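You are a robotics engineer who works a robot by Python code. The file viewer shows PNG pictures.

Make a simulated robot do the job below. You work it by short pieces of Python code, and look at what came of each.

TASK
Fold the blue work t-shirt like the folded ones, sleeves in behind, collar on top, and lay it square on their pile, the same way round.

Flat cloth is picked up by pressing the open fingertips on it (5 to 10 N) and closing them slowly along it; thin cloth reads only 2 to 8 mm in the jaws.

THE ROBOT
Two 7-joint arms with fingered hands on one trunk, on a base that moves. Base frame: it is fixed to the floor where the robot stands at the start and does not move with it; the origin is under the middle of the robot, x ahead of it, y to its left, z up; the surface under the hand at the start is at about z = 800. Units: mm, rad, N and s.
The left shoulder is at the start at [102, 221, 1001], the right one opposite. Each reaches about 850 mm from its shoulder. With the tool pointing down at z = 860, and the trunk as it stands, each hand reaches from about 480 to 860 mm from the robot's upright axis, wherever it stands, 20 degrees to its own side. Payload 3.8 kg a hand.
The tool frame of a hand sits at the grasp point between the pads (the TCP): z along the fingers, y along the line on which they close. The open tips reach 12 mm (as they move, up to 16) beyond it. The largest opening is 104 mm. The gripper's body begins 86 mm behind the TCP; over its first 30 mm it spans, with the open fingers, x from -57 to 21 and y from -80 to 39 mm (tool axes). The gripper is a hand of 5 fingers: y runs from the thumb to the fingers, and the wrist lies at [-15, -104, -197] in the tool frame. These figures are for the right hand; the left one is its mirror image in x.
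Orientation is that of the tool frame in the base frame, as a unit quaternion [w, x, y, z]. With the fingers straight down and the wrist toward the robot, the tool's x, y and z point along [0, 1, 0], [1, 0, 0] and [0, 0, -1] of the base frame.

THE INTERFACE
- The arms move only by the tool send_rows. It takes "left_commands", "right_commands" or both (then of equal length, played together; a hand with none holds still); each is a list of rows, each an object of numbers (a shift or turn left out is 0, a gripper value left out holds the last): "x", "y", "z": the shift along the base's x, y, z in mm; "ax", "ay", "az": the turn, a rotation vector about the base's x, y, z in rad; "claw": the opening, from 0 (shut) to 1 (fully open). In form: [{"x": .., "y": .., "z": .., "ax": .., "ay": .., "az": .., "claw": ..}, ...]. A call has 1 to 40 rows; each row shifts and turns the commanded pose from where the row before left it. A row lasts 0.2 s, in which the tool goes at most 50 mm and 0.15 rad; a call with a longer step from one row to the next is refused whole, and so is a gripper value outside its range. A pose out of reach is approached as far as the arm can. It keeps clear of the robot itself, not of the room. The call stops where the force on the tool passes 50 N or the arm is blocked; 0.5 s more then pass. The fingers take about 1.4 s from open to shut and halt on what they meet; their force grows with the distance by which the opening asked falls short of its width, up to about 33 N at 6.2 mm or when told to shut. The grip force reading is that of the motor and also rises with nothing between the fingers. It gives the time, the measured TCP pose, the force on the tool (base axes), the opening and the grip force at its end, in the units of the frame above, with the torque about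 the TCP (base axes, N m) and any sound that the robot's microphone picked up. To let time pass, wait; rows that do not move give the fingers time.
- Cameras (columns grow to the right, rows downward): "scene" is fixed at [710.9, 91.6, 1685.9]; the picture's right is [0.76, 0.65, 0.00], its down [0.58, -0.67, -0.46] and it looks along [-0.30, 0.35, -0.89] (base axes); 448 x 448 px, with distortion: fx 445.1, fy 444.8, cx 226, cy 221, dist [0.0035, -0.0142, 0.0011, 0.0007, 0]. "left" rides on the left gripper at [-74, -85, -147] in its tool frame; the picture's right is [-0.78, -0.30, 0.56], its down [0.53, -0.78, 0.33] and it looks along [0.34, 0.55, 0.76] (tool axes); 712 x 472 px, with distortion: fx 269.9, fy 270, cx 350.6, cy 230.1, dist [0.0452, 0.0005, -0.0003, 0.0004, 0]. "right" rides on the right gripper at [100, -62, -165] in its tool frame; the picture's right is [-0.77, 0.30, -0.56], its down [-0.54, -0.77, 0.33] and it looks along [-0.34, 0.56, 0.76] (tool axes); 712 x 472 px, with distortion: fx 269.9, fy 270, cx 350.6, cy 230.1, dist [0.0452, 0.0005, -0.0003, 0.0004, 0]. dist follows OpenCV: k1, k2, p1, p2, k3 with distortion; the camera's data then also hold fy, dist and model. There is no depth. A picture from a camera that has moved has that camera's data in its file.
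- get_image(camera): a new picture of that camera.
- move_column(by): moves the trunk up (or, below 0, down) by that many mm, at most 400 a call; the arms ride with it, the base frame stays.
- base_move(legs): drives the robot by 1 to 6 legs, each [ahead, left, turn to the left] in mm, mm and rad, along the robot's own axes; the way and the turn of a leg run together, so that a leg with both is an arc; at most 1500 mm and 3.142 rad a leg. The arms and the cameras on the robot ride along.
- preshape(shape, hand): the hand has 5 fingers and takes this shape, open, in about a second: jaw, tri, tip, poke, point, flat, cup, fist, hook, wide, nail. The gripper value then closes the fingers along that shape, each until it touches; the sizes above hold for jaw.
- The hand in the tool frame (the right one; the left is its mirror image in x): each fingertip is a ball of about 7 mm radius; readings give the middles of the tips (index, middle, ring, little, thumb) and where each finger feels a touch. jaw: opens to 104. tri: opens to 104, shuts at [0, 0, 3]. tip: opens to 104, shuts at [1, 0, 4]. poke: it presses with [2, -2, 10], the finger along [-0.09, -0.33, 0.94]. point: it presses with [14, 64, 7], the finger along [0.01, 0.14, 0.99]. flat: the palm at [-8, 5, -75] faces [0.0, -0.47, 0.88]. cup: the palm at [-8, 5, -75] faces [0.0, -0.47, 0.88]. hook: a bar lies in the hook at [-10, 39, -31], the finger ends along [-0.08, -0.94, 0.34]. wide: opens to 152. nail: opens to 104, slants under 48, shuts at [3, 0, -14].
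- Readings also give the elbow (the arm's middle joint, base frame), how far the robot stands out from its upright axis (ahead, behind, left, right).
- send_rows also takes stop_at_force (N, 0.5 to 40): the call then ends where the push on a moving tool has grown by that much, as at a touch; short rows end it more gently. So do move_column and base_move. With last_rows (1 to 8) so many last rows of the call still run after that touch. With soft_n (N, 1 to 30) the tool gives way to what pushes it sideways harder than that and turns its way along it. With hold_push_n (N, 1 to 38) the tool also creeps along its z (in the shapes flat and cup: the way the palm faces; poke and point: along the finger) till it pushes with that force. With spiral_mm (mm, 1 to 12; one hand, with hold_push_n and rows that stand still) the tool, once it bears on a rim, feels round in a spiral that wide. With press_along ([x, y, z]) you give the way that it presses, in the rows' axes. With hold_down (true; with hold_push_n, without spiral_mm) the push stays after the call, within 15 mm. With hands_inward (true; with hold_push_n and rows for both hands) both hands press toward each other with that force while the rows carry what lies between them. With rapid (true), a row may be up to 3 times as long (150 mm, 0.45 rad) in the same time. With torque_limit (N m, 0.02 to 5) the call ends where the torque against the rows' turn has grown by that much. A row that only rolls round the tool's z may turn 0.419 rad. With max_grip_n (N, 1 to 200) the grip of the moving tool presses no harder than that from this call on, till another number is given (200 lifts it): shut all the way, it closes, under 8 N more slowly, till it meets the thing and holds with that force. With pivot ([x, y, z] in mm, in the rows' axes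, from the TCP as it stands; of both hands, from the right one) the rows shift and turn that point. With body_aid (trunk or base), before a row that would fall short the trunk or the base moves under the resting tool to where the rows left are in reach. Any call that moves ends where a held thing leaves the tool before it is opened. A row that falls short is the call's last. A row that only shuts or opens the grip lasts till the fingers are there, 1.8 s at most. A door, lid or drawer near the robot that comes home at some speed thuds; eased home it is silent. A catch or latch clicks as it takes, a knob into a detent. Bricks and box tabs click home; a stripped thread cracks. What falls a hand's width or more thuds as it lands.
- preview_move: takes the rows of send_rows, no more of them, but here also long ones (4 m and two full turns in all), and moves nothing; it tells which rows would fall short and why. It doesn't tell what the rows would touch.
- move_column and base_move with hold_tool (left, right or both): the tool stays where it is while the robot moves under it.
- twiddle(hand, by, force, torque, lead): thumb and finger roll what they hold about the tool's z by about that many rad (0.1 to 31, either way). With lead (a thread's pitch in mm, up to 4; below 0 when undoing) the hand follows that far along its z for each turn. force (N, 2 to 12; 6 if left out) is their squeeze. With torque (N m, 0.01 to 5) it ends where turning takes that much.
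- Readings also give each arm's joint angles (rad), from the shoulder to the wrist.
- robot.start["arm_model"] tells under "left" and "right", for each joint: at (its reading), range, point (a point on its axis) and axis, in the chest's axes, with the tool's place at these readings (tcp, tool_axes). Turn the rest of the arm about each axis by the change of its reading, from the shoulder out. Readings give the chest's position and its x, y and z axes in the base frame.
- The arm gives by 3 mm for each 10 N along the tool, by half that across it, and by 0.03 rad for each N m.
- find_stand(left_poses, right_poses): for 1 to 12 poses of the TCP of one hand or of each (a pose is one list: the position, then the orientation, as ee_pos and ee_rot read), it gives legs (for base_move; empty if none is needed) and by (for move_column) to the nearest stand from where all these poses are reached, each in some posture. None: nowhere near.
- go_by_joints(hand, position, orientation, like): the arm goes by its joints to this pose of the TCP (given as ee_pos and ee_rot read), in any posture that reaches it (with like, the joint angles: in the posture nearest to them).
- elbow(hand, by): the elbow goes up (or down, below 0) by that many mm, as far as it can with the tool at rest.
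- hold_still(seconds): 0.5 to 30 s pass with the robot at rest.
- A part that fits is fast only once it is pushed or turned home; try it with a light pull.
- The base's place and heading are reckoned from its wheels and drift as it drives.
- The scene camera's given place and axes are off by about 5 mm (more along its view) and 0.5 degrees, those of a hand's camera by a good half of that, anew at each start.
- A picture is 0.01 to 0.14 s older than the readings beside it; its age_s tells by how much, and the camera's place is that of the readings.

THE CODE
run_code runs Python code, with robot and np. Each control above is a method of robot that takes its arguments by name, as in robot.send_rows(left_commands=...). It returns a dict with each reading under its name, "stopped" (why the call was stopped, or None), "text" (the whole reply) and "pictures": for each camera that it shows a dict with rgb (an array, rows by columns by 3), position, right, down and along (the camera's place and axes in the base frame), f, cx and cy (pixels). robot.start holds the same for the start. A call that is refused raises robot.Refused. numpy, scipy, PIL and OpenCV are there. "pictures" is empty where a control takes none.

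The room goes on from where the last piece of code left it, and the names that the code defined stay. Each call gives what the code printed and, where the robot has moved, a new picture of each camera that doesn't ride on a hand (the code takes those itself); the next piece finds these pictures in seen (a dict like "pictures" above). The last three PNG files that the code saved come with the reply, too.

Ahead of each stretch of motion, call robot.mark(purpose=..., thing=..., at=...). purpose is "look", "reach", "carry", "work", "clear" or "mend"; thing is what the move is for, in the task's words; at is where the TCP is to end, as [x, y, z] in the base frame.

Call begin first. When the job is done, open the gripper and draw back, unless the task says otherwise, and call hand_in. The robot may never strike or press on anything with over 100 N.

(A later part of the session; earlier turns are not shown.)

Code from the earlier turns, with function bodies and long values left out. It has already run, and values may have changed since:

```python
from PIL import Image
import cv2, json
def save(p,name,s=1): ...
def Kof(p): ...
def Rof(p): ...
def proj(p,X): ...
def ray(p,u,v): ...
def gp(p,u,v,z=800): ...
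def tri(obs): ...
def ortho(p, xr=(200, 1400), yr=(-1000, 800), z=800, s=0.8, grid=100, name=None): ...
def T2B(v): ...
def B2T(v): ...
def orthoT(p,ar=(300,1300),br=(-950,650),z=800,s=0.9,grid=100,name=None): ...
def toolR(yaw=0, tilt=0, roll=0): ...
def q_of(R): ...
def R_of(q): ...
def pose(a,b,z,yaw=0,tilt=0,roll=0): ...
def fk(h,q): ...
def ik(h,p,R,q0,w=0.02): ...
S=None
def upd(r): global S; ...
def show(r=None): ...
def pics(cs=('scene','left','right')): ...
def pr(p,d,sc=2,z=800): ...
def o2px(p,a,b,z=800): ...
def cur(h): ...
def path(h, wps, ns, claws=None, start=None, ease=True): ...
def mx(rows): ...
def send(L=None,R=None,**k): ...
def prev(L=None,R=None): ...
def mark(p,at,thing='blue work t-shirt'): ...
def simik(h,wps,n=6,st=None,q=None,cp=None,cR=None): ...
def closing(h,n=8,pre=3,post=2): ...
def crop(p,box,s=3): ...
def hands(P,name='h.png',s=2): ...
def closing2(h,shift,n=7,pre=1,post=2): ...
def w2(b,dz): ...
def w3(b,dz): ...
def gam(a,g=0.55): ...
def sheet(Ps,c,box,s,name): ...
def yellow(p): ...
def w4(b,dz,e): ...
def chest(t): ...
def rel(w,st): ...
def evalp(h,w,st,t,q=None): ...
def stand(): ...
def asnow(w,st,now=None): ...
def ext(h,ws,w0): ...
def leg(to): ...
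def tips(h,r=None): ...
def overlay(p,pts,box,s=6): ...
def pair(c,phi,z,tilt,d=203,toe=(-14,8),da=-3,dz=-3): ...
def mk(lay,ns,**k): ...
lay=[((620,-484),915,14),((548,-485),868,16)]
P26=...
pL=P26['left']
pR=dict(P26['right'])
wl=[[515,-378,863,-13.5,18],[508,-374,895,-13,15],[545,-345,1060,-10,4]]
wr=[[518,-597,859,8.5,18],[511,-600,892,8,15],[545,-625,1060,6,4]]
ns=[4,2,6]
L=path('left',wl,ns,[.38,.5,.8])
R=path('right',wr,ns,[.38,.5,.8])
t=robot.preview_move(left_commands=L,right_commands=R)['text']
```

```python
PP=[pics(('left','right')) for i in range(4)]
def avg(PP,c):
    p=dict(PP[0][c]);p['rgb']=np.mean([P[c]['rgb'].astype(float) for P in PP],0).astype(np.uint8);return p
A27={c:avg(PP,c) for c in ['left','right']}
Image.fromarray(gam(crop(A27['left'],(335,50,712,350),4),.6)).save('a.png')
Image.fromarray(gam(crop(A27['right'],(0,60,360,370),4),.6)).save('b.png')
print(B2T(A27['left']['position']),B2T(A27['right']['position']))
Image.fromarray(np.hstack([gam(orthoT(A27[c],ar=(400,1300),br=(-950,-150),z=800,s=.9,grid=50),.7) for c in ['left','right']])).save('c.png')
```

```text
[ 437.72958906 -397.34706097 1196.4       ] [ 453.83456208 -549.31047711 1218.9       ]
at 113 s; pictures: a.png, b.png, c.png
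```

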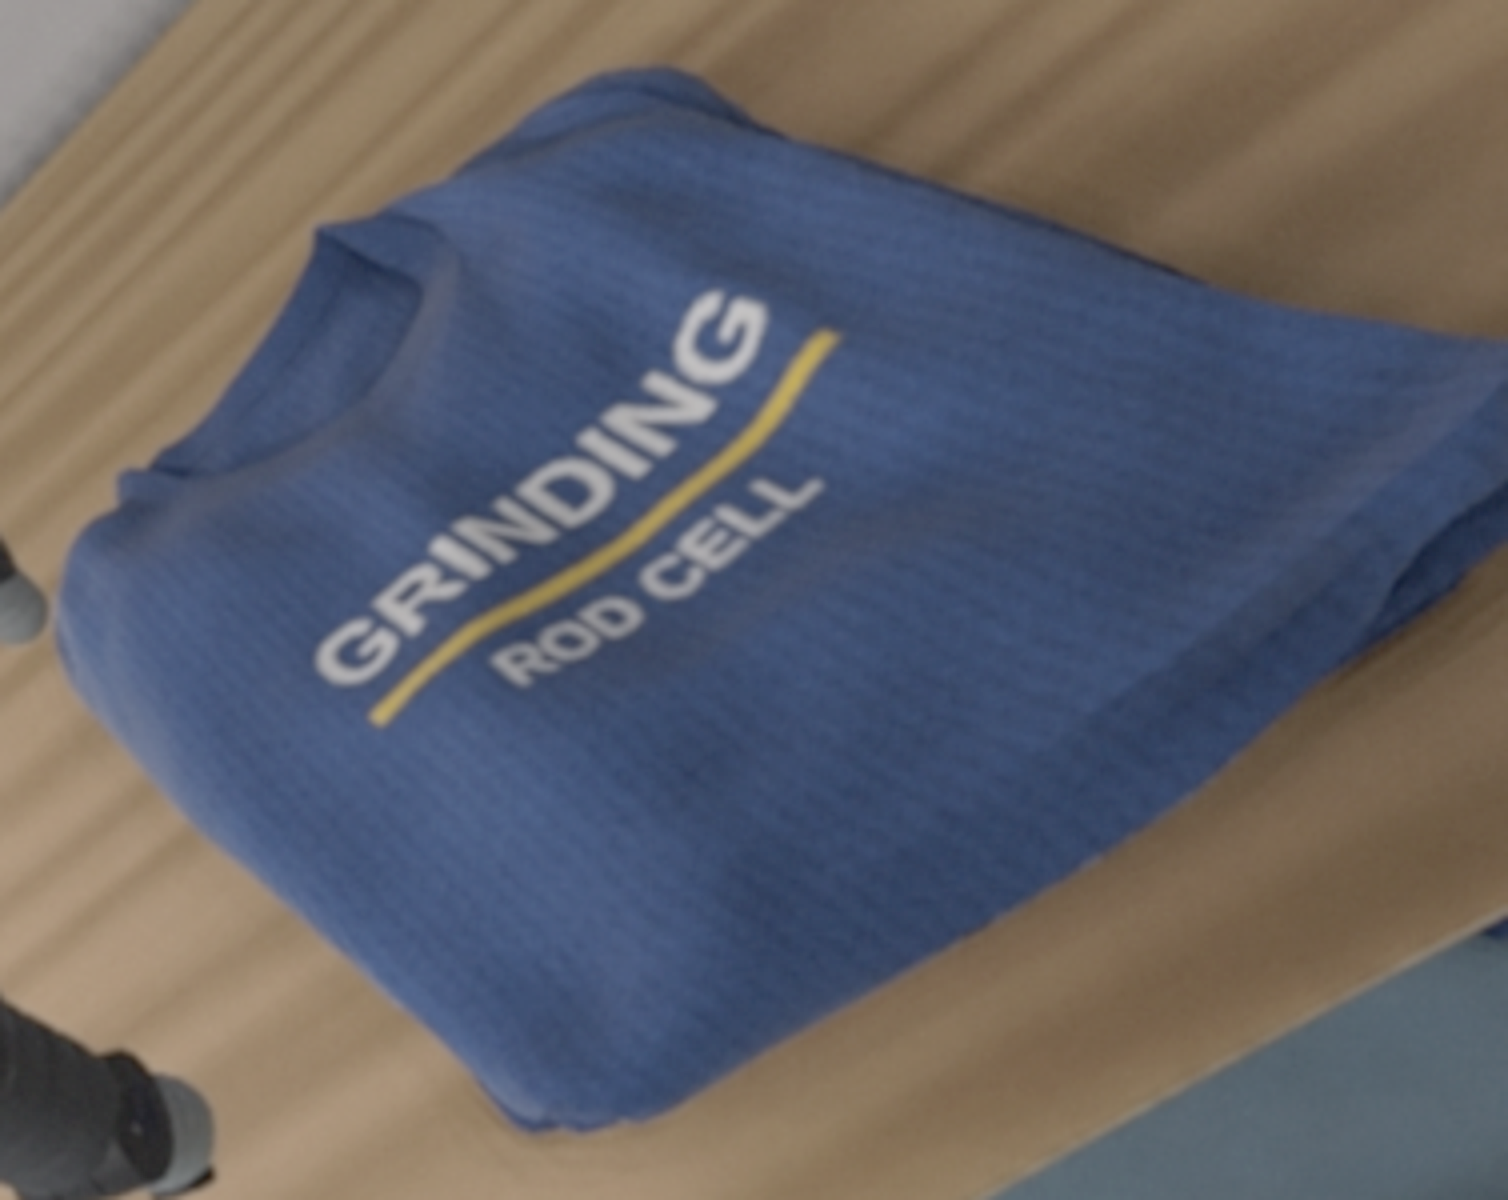

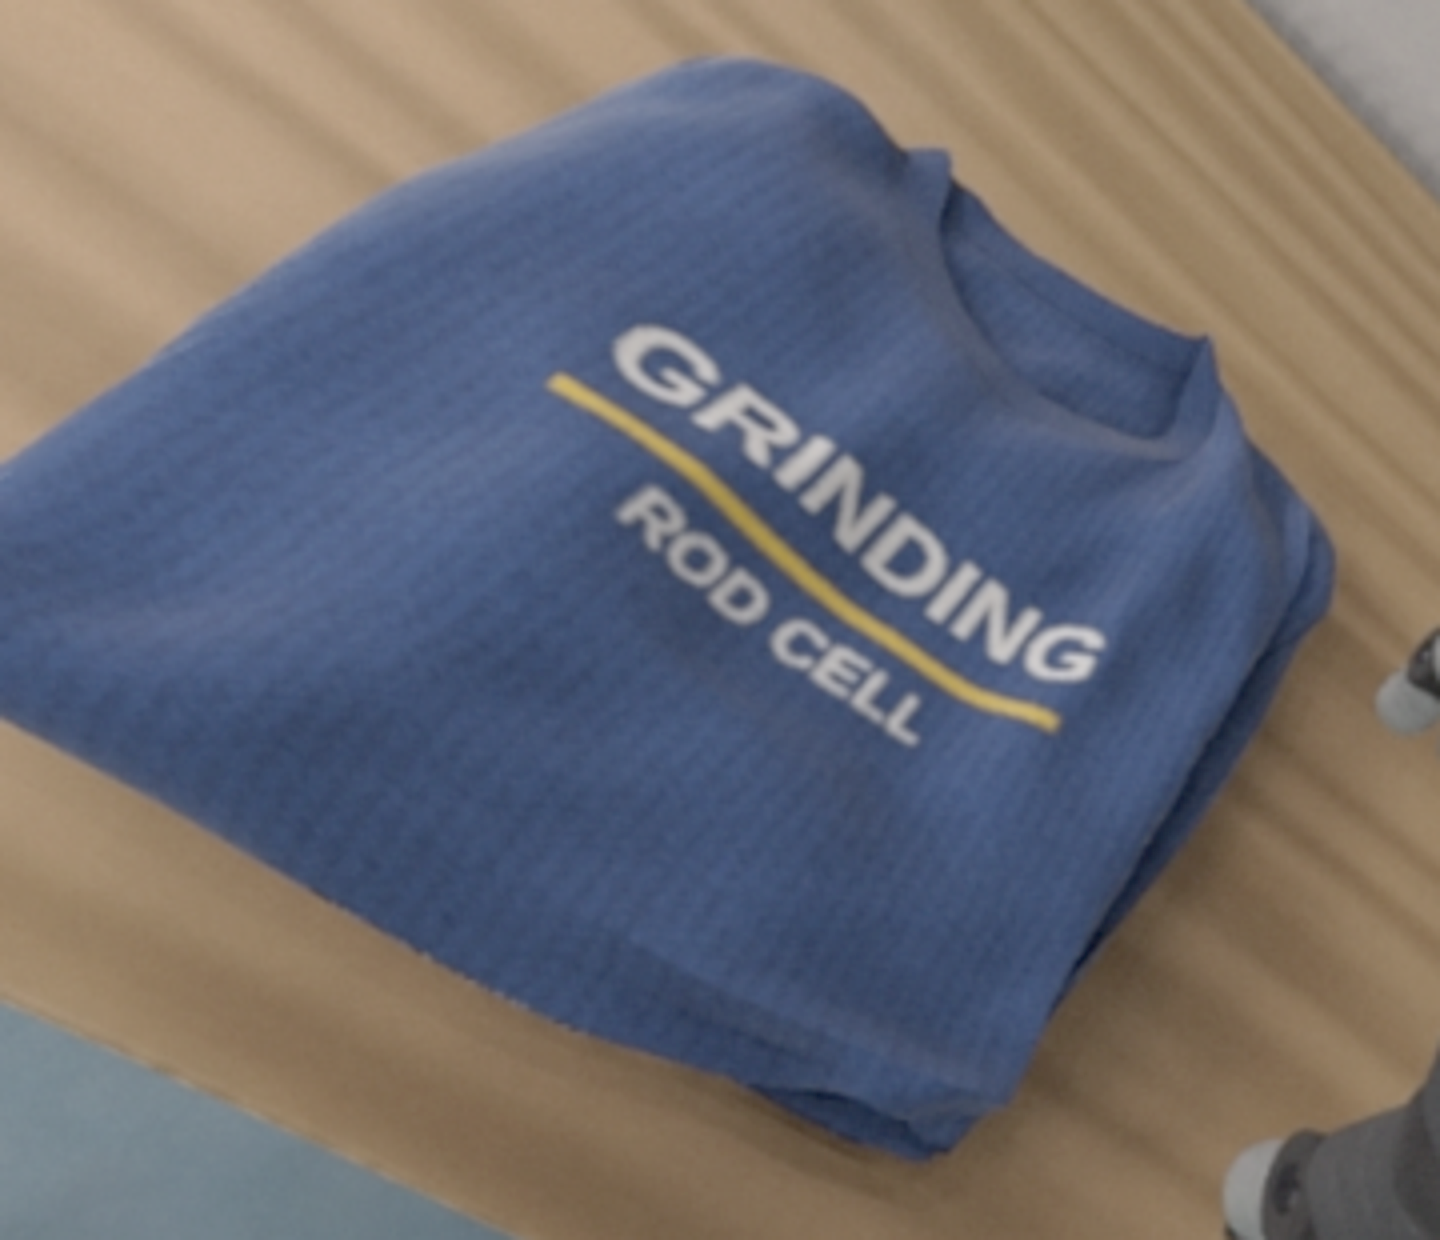

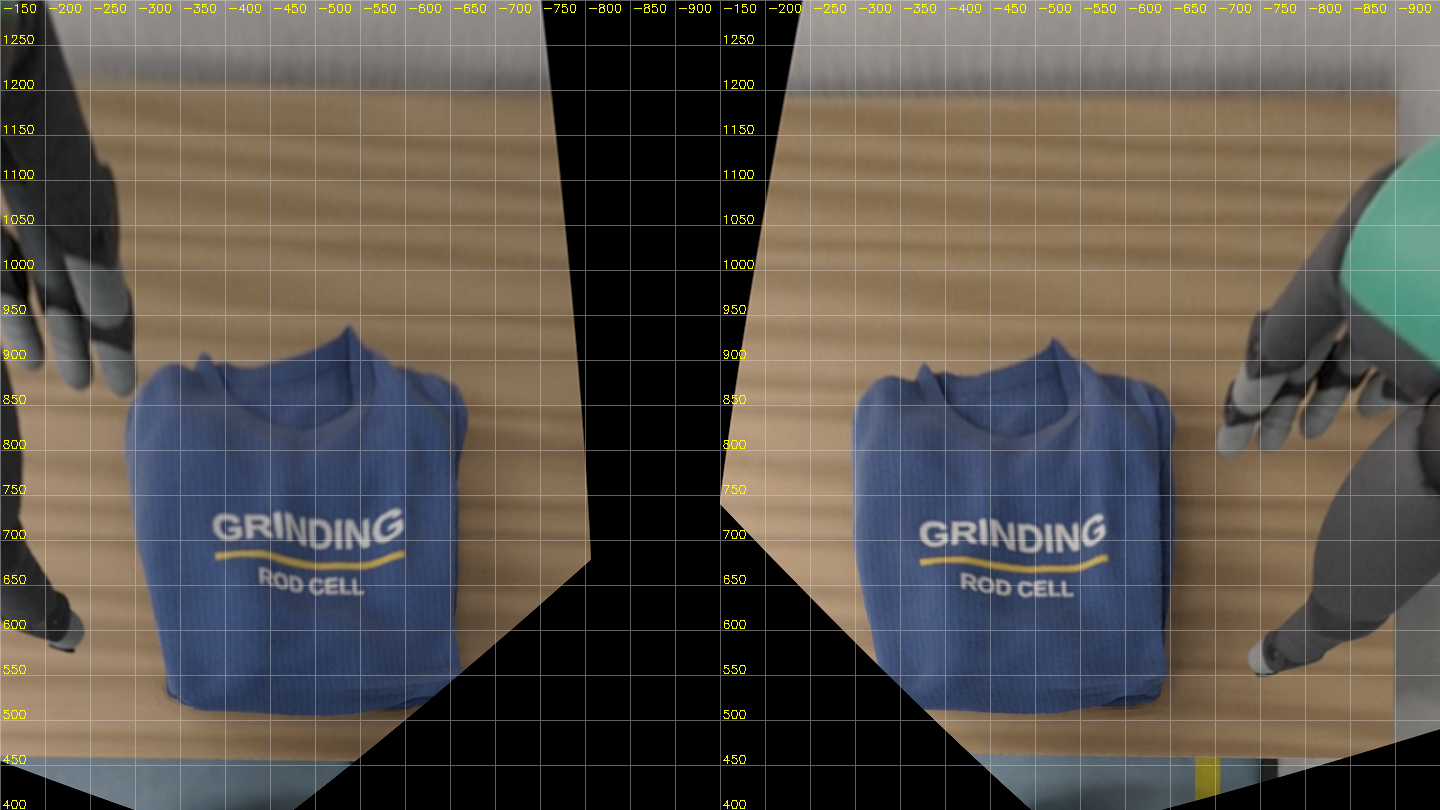

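```python
mark('mend',[690,-215,930])
L=path('left',[[680,-205,925,-22,6]],[7],[0.9])
prev(L);send(L)
PP=[pics(('left',)) for i in range(3)];A28={'left':avg(PP,'left')}
Image.fromarray(gam(np.array(Image.fromarray(A28['left']['rgb']).resize((1424,944),Image.BICUBIC)),.6)).save('a.png')
print(B2T(A28['left']['position']))
def sideview(p,b,ar=(480,900),zr=(780,920),s=3):
    aa=ar[1]-(np.arange(int((ar[1]-ar[0])*s))+.5)/s;zz=zr[1]-(np.arange(int((zr[1]-zr[0])*s))+.5)/s
    Z,A=np.meshgrid(zz,aa,indexing='ij');u,v=proj(p,T2B(np.stack([A,np.full_like(A,b),Z],-1)))
    im=gam(cv2.remap(p['rgb'],u.astype(np.float32),v.astype(np.float32),cv2.INTER_CUBIC),.6).copy()
    for z in range(800,zr[1],20): cv2.putText(im,'-'+str(z),(0,int((zr[1]-z)*s)+4),0,.4,(255,255,0),1)
    for a in range(500,ar[1],50): cv2.putText(im,'|'+str(a),(int((ar[1]-a)*s),12),0,.4,(255,255,0),1)
    return im
Image.fromarray(sideview(A28['left'],-335)).save('b.png')
```

```text
[(np.float64(43.4), np.float64(0.038))] every row is in reach
left fingertips at the last pose, as now bent (base frame): [[755.0, 76.0, 926.0], [755.0, 93.0, 926.0], [754.0, 109.0, 930.0], [752.0, 124.0, 945.0], [656.0, 79.0, 917.0]]
t 114.6 stopped None
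left T [ 679.8 -204.6  924.8] yaw,tilt,roll [-21.8   5.8   0.3] F [-0.1 -0.5 -0.4] w 91.4 g 0.1 q [ 1.72  1.   -1.59  1.64  1.33 -0.83  0.34] elb [ 287.   24. 1120.]
right T [ 544.  -625.9 1059.9] yaw,tilt,roll [ 6.3  4.  -0.2] F [-0.3  0.1 -0.2] w 84.8 g 0.2 q [ 1.15  0.88 -0.47  2.19  1.   -1.8   0.73] elb [ 297. -866. 1036.]
base [  56.4 -432.7    0. ] 0.8 chest [  72. -432. 1130.] [ 0.899  0.405 -0.167] [-204.0, 252.0] [700.0, 380.0, 520.0, 520.0]
[ 563.00567972 -236.1535403  1060.        ]
at 115 s; pictures: scene, a.png, b.png
```

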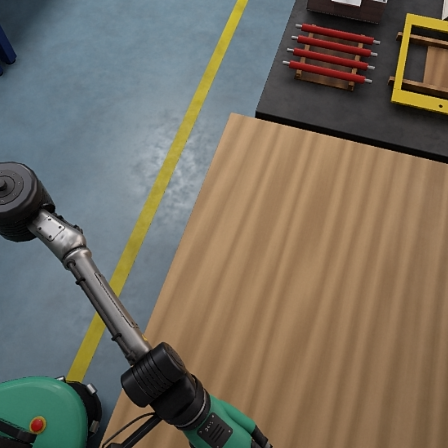

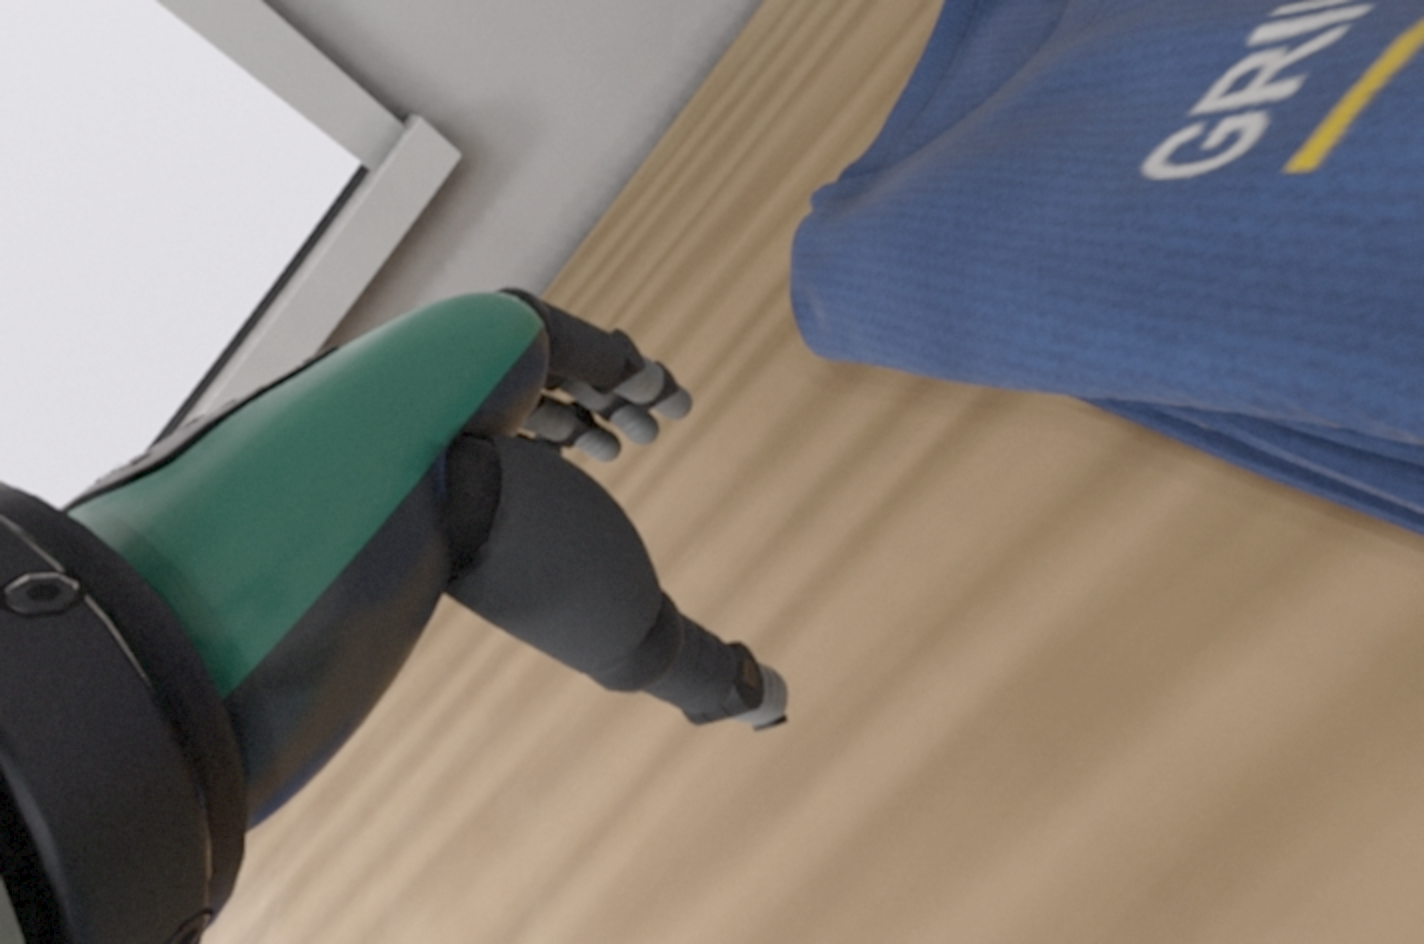

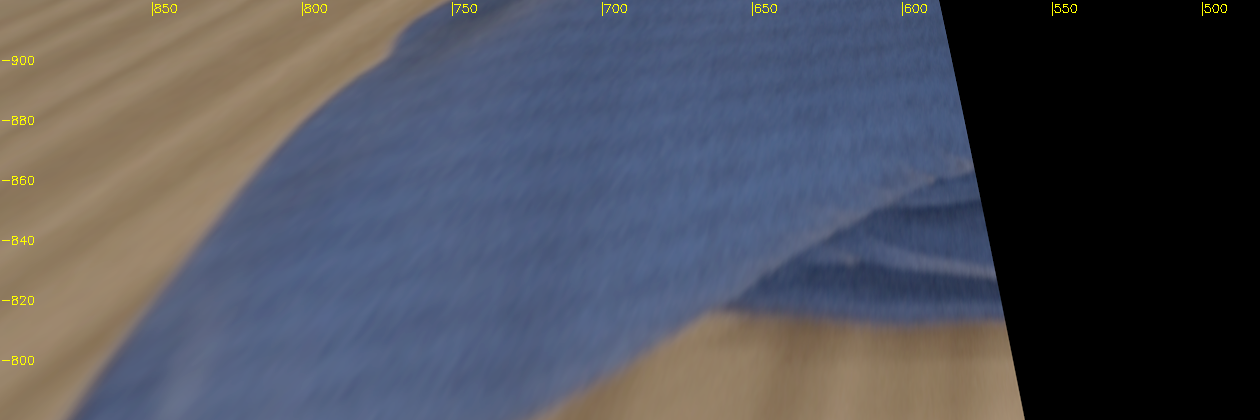

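```python
def blue(p):
    a=cv2.GaussianBlur(p['rgb'],(3,3),0).astype(float);return (a[...,2]>a[...,0]*1.25+3)
def hull(views,a,br=(-270,-420),zr=(795,900)):
    bb=np.arange(br[0],br[1],-1.);zz=np.arange(zr[1],zr[0],-1.);Z,B=np.meshgrid(zz,bb,indexing='ij');m=np.zeros(Z.shape)
    for p in views:
        u,v=proj(p,T2B(np.stack([np.full_like(Z,a),B,Z],-1)))
        m+=cv2.remap(blue(p).astype(np.float32),u.astype(np.float32),v.astype(np.float32),cv2.INTER_LINEAR,borderValue=1)>.5
    return m==len(views),bb,zz
pR=dict(A27['right']);pR['position']=pR['position']+T2B([-3,14,3])
for a in [600,650,700,750,780,800]:
    m,bb,zz=hull([A27['left'],A28['left']],a);i,j=np.where(m);k=j.argmin()
    m2,_,_=hull([A27['left'],A28['left'],pR],a);i2,j2=np.where(m2);k2=j2.argmin()
    print(a,'outermost',bb[j[k]],zz[i[j==j.min()]].mean(),' with right',bb[j2[k2]],zz[i2[j2==j2.min()]].mean())
for n,l1,l2 in [('yl',(335+378/4,50+718/4),(1298/2,169/2)),('tipL',(335+122/4,50+477/4),(813/2,196/2))]:
    X,e=tri([(A27['left'],*l1),(A28['left'],*l2)]);print(n,B2T(X).round(),np.round(e,1))
for n,l1,r_ in [('yl',(378,718),(553,380)),('yr',(833,333),(1057,725)),('tipL',(122,477),(946,150)),('tipR',(318,230),(1207,337)),('ROD',(495,660),(618,518)),('LL',(822,482),(918,742)),('neckfront',(345,410),(1040,415))]:
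    X,e=tri([(A27['left'],335+l1[0]/4-.4,50+l1[1]/4-.4),(pR,r_[0]/4-.4,60+r_[1]/4-.4)]);print(n,B2T(X).round(),np.round(e,1))
```

```text
600 outermost -329.0 833.9  with right -329.0 833.9
650 outermost -320.0 859.375  with right -320.0 855.5
700 outermost -310.0 845.0  with right -311.0 843.0
750 outermost -304.0 834.5  with right -305.0 833.0
780 outermost -300.0 827.0  with right -300.0 827.0
800 outermost -304.0 816.0  with right -304.0 816.0
yl [ 633. -393.  879.] [0.2 0.2]
tipL [ 850. -379.  845.] [0.6 0.6]
yl [ 629. -393.  884.] [0.5 0.5]
yr [ 638. -562.  875.] [0.5 0.5]
tipL [ 851. -379.  844.] [0.8 0.8]
tipR [ 842. -511.  873.] [0.6 0.6]
ROD [ 609. -431.  891.] [5.8 5.8]
LL [ 610. -531.  862.] [0.8 0.8]
neckfront [ 802. -475.  813.] [7. 7.]
at 115 s; pictures: none, as the robot has not moved
```

```python
print((toolR(0,0,-12)@np.array([0,0,1.])).round(2))
ro=-12
wl=[[738,-262,850,0,0,ro],[740,-285,827,0,0,ro],[740,-312,828,0,0,ro],[740,-327,842,0,0,ro],[740,-350,849,0,0,ro]]
L=path('left',wl,[4,2,2,2,4],[.85]*5)
Rm=toolR(0,0,ro);print((np.array(S['left_fingertips'])@Rm.T+wl[-1][:3]).round())
t=robot.preview_move(left_commands=L)['text'];print(t,mx(L))
if t.startswith('every') and (Rm@[0,0,1.])[1]<0:
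    mark('mend',wl[-1])
    send(L)
    P29=pics(('left','right'));hands(P29)
    Image.fromarray(gam(orthoT(P29['right'],ar=(430,980),br=(-750,-250),z=855,s=1.6,grid=50),.7)).save('a.png')
```

```text
[ 0.   -0.21 -0.98]
[[ 793. -356.  846.]
 [ 795. -340.  843.]
 [ 794. -323.  844.]
 [ 793. -304.  857.]
 [ 686. -351.  847.]]
every row is in reach
left fingertips at the last pose, as now bent (base frame): [[871.0, -14.0, 846.0], [864.0, 1.0, 843.0], [857.0, 17.0, 843.0], [850.0, 34.0, 856.0], [768.0, -51.0, 846.0]] (np.float64(31.6), np.float64(0.15))
t 117.9 stopped None
left T [ 739.9 -350.1  849. ] yaw,tilt,roll [ -0.3   0.1 -12.2] F [0.  0.5 0.1] w 89.8 g 0.0 q [ 1.61  0.48 -1.63  1.23  1.12 -0.84  0.98] elb [ 376.  -97. 1089.]
right T [ 544.1 -626.  1059.6] yaw,tilt,roll [ 6.3  4.  -0.2] F [0.  0.5 0.4] w 84.8 g 0.0 q [ 1.14  0.88 -0.47  2.19  0.99 -1.8   0.73] elb [ 295. -866. 1037.]
base [  56.4 -432.7    0. ] 0.8 chest [  72. -431. 1131.] [ 0.899  0.405 -0.166] [-204.0, 252.0] [760.0, 380.0, 400.0, 520.0]
at 118 s; pictures: scene, h.png, a.png
```

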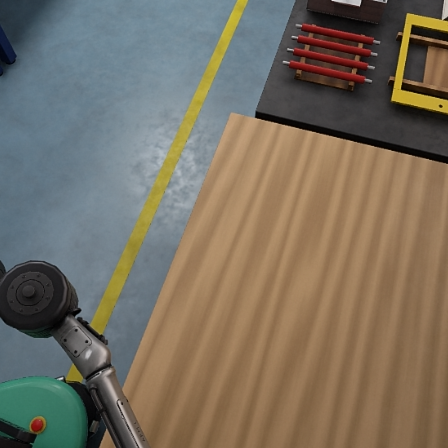

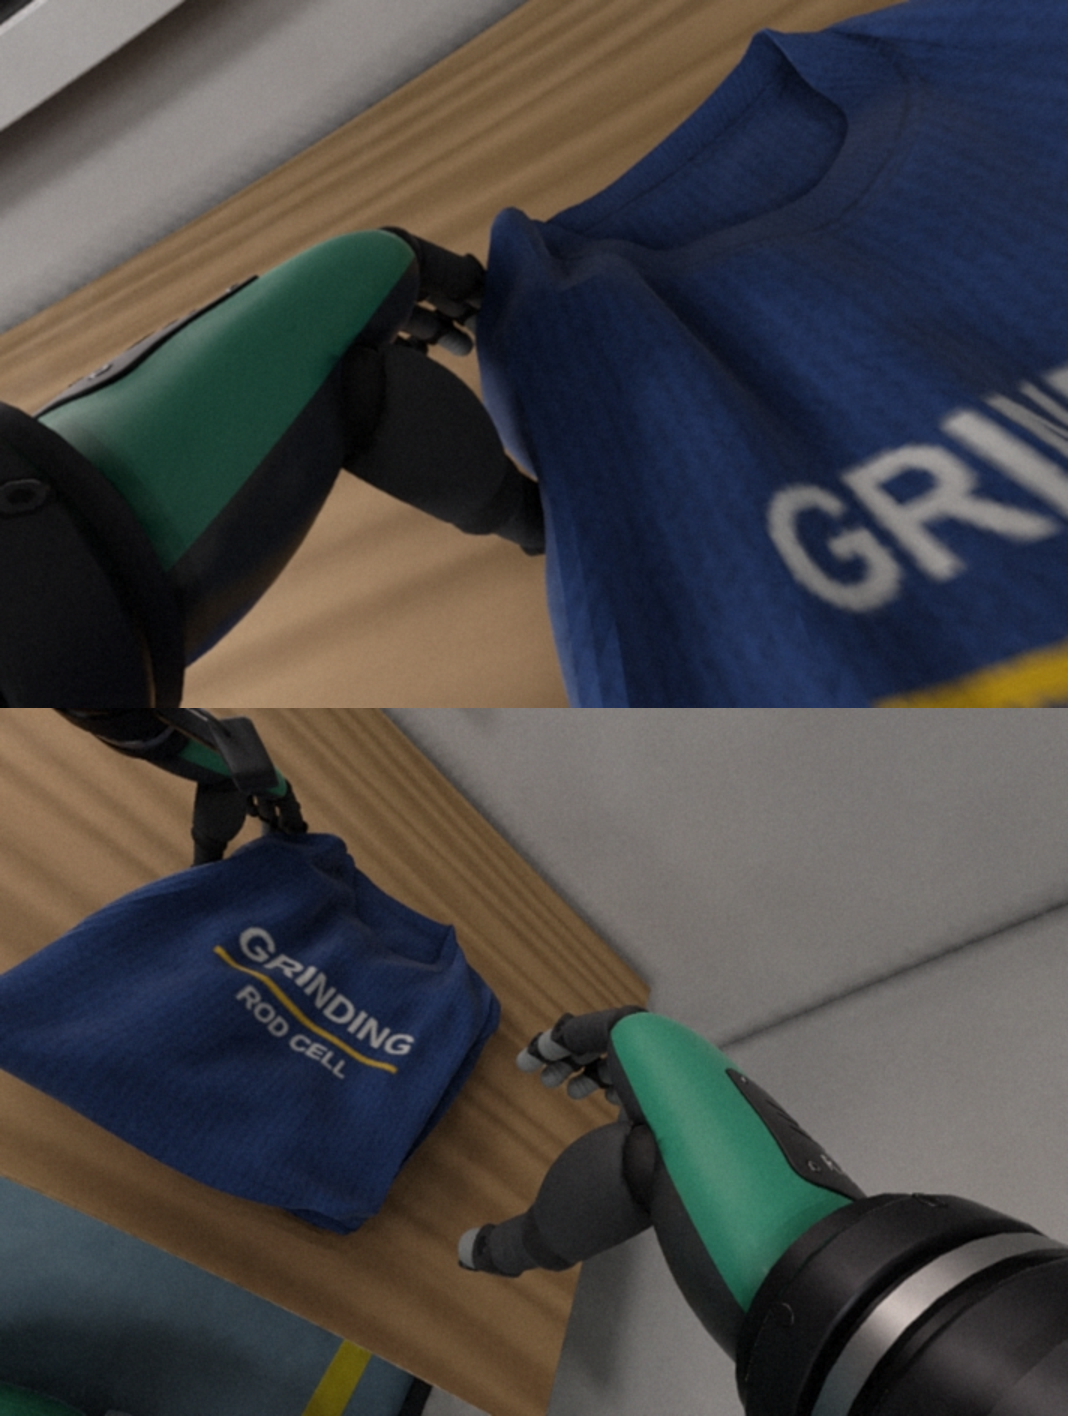

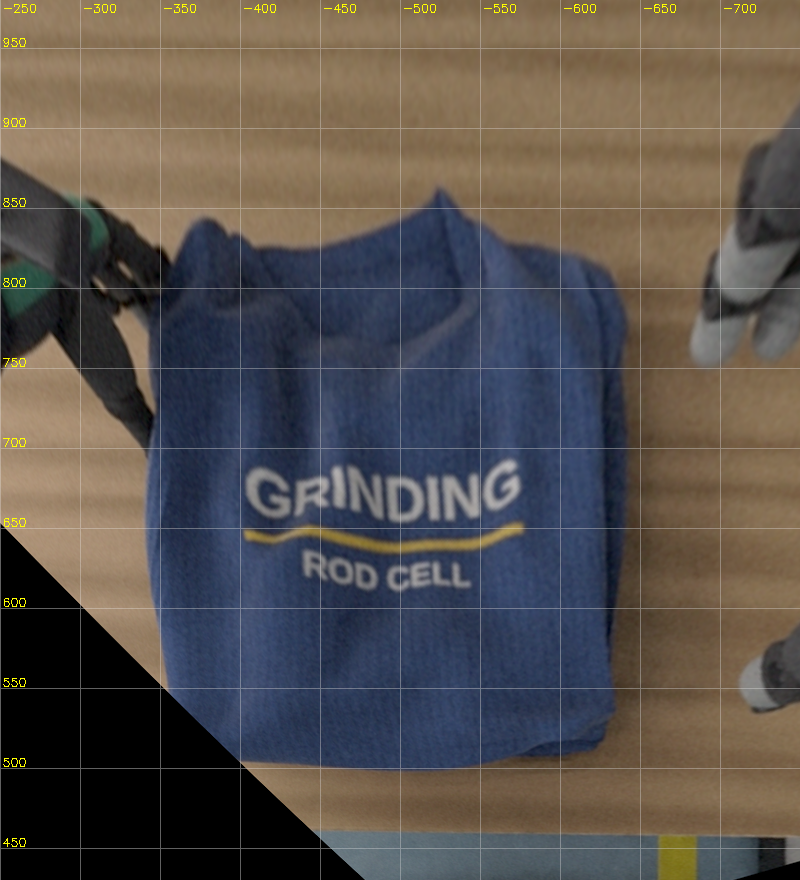

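```python
wr=[[720,-575,930,8,3],[765,-560,885,8,0],[765,-560,857,8,0]]
R=path('right',wr,[6,3,3],[.6,.55,.55])
Rx=ext('right',[[765,-590,855,8,0]],wr[-1]+[0])
t=robot.preview_move(right_commands=R+Rx)['text'];print(t,mx(R))
if t.startswith('every'):
    mark('mend',[765,-588,857])
    send(None,R)
    P30=pics(('left','right'));hands(P30)
```

```text
every row is in reach
right fingertips at the last pose, as now bent (base frame): [[974.0, -209.0, 851.0], [983.0, -224.0, 851.0], [992.0, -238.0, 855.0], [1001.0, -250.0, 870.0], [894.0, -264.0, 852.0]] (np.float64(46.9), np.float64(0.026))
t 120.9 stopped None
left T [ 739.9 -350.   848.7] yaw,tilt,roll [ -0.3   0.1 -12.2] F [-0.1  0.8 -0.2] w 90.1 g 0.1 q [ 1.61  0.48 -1.63  1.23  1.12 -0.84  0.98] elb [ 376.  -97. 1089.]
right T [ 765.4 -559.6  857.7] yaw,tilt,roll [ 8.   0.1 -0.2] F [ 0.2 -0.1  0.7] w 56.8 g 0.1 q [ 1.21  0.35 -0.81  1.12  0.63 -1.19  0.39] elb [ 370. -728. 1002.]
base [  56.4 -432.7    0. ] 0.8 chest [  72. -431. 1131.] [ 0.899  0.405 -0.166] [-204.0, 252.0] [780.0, 380.0, 400.0, 380.0]
at 121 s; pictures: scene, h.png
```

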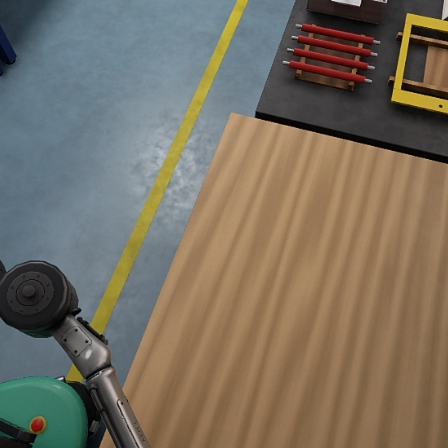

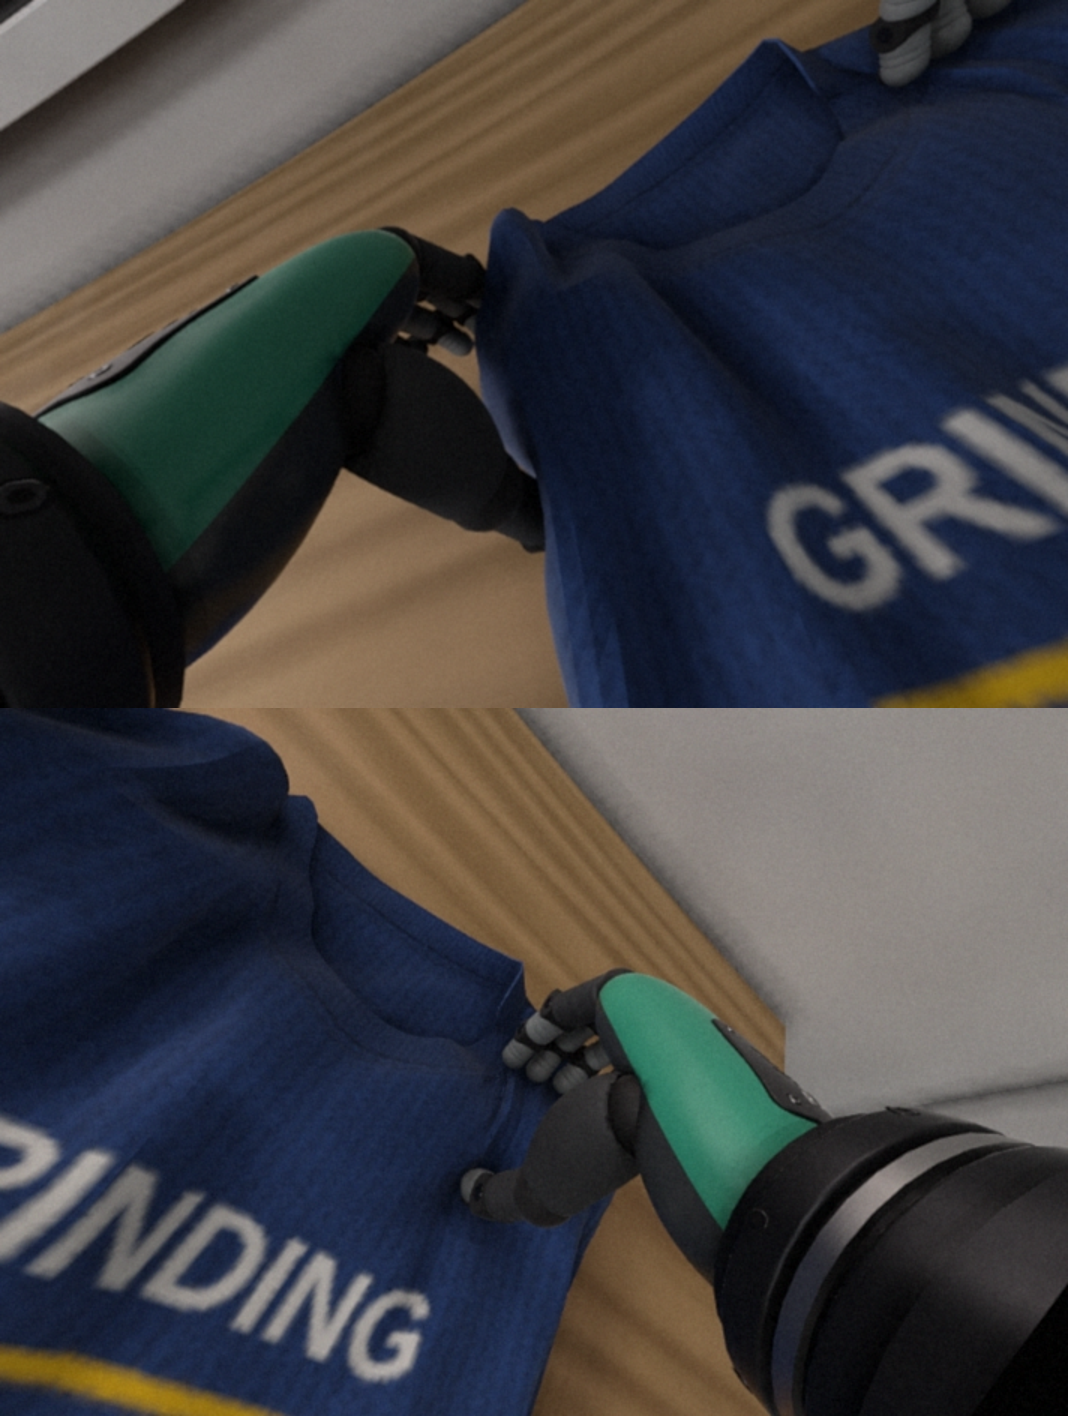

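```python
R=path('right',[[766,-565,853,6,0],[767,-587,852,-2,0]],[2,5])
prev(None,R);send(None,R)
P31=pics(('left','right'));hands(P31)
Image.fromarray(np.hstack([gam(orthoT(P[c],ar=(600,950),br=(-700,-300),z=855,s=1.7,grid=50),.7) for P,c in [(P30,'right'),(P31,'right')]])).save('a.png')
```

```text
[(np.float64(5.9), np.float64(0.037))] every row is in reach
right fingertips at the last pose, as now bent (base frame): [[967.0, -218.0, 847.0], [974.0, -234.0, 847.0], [980.0, -248.0, 851.0], [988.0, -262.0, 863.0], [903.0, -249.0, 848.0]]
t 123.2 stopped None
left T [ 739.7 -349.9  848.9] yaw,tilt,roll [ -0.3   0.1 -12.2] F [-0.3  0.1 -0.2] w 90.1 g 0.0 q [ 1.61  0.48 -1.63  1.23  1.12 -0.84  0.98] elb [ 376.  -97. 1089.]
right T [ 766.7 -585.8  852.3] yaw,tilt,roll [-2.  -0.3  0.4] F [-0.3  1.8  2.3] w 57.8 g 0.1 q [ 1.2   0.37 -0.8   1.13  0.55 -1.23  0.56] elb [ 366. -734.  998.]
base [  56.4 -432.7    0. ] 0.8 chest [  72. -431. 1131.] [ 0.899  0.405 -0.166] [-204.0, 252.0] [780.0, 380.0, 400.0, 380.0]
at 123 s; pictures: scene, h.png, a.png
```

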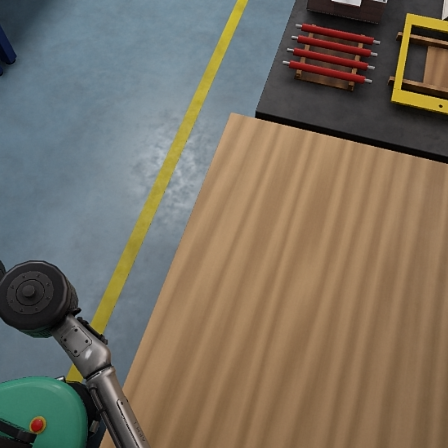

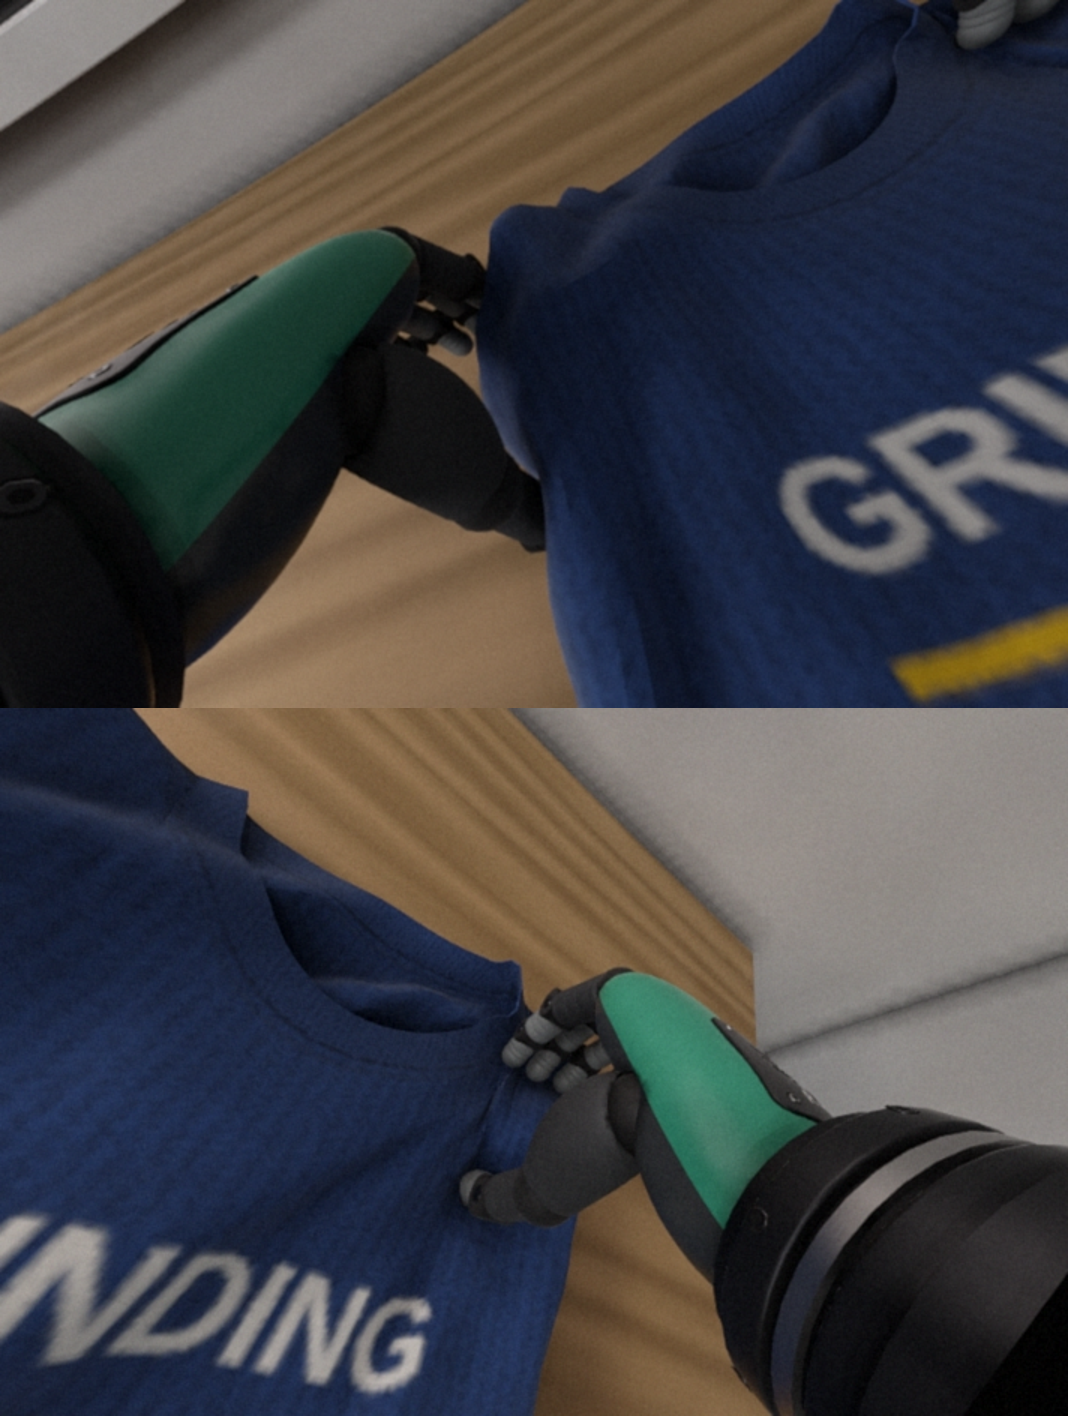

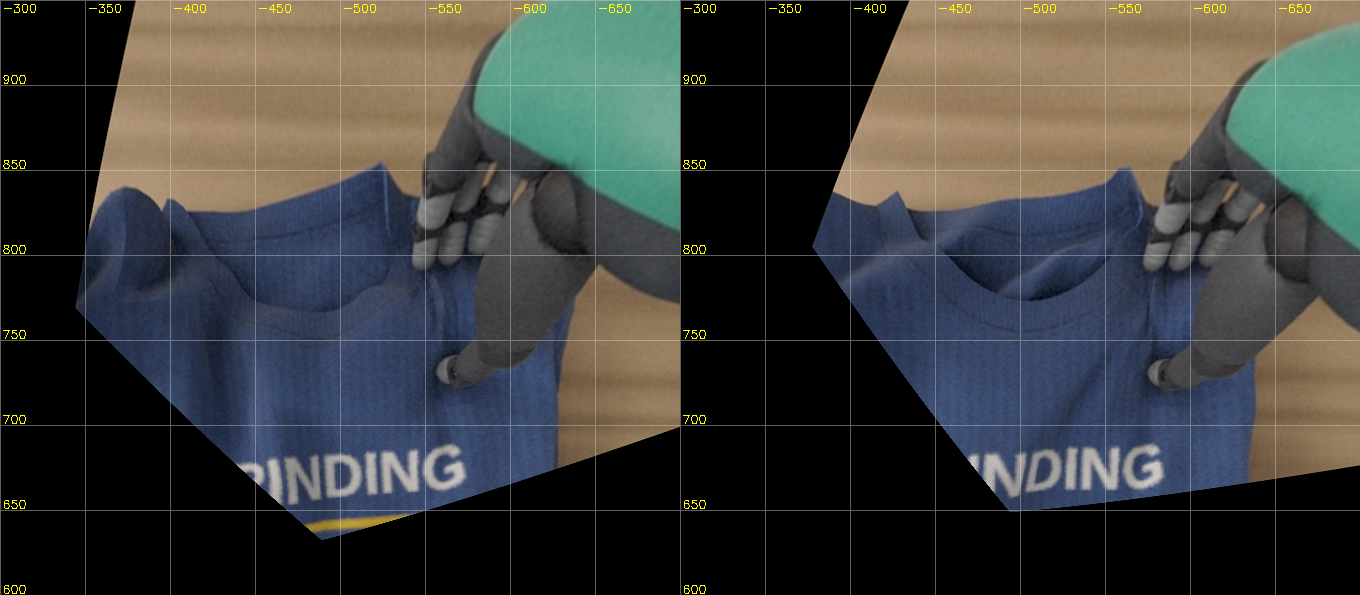

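```python
mark('clear',[560,-315,1080])
wl=[[740,-322,843,0,0,-12],[738,-285,842,0,0,-10],[690,-265,930,-8,2,-4],[560,-315,1080,-12,4,0]]
wr=[[767,-587,870,-2,0],[763,-592,905,0,0],[700,-615,980,3,2],[560,-650,1080,8,4]]
ns=[3,2,4,6]
L=path('left',wl,ns);R=path('right',wr,ns,[.55,.6,.75,.85])
t=robot.preview_move(left_commands=L,right_commands=R)['text'];print(t,mx(L),mx(R))
if t.startswith('every'):
    send(L,R)
    PP=[pics(('left','right')) for i in range(4)];A32={c:avg(PP,c) for c in ['left','right']}
    hands(A32)
    Image.fromarray(np.hstack([gam(orthoT(A32[c],ar=(430,980),br=(-750,-250),z=855,s=1.4,grid=50),.7) for c in ['left','right']])).save('a.png')
```

```text
every row is in reach
left fingertips at the last pose, as now bent (base frame): [[691.0, -64.0, 1080.0], [688.0, -47.0, 1080.0], [685.0, -31.0, 1084.0], [681.0, -16.0, 1101.0], [589.0, -78.0, 1074.0]]
right fingertips at the last pose, as now bent (base frame): [[799.0, -354.0, 1078.0], [809.0, -368.0, 1078.0], [817.0, -381.0, 1082.0], [827.0, -394.0, 1094.0], [741.0, -396.0, 1073.0]] (np.float64(41.3), np.float64(0.061)) (np.float64(34.0), np.float64(0.024))
t 126.7 stopped None
left T [ 560.  -315.7 1080.5] yaw,tilt,roll [-11.9   4.1  -0.2] F [-0.  -0.1 -0.1] w 90.1 g 0.2 q [ 2.06  0.91 -1.48  2.05  1.33 -1.36  0.96] elb [ 296.    6. 1191.]
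right T [ 560.1 -651.6 1079.2] yaw,tilt,roll [ 7.6  4.3 -0.2] F [0.  0.3 0. ] w 88.4 g 0.0 q [ 1.16  0.9  -0.42  2.1   1.03 -1.78  0.61] elb [ 294. -869. 1043.]
base [  56.4 -432.7    0. ] 0.8 chest [  72. -432. 1131.] [ 0.899  0.405 -0.166] [-204.0, 252.0] [580.0, 380.0, 500.0, 520.0]
at 127 s; pictures: scene, h.png, a.png
```

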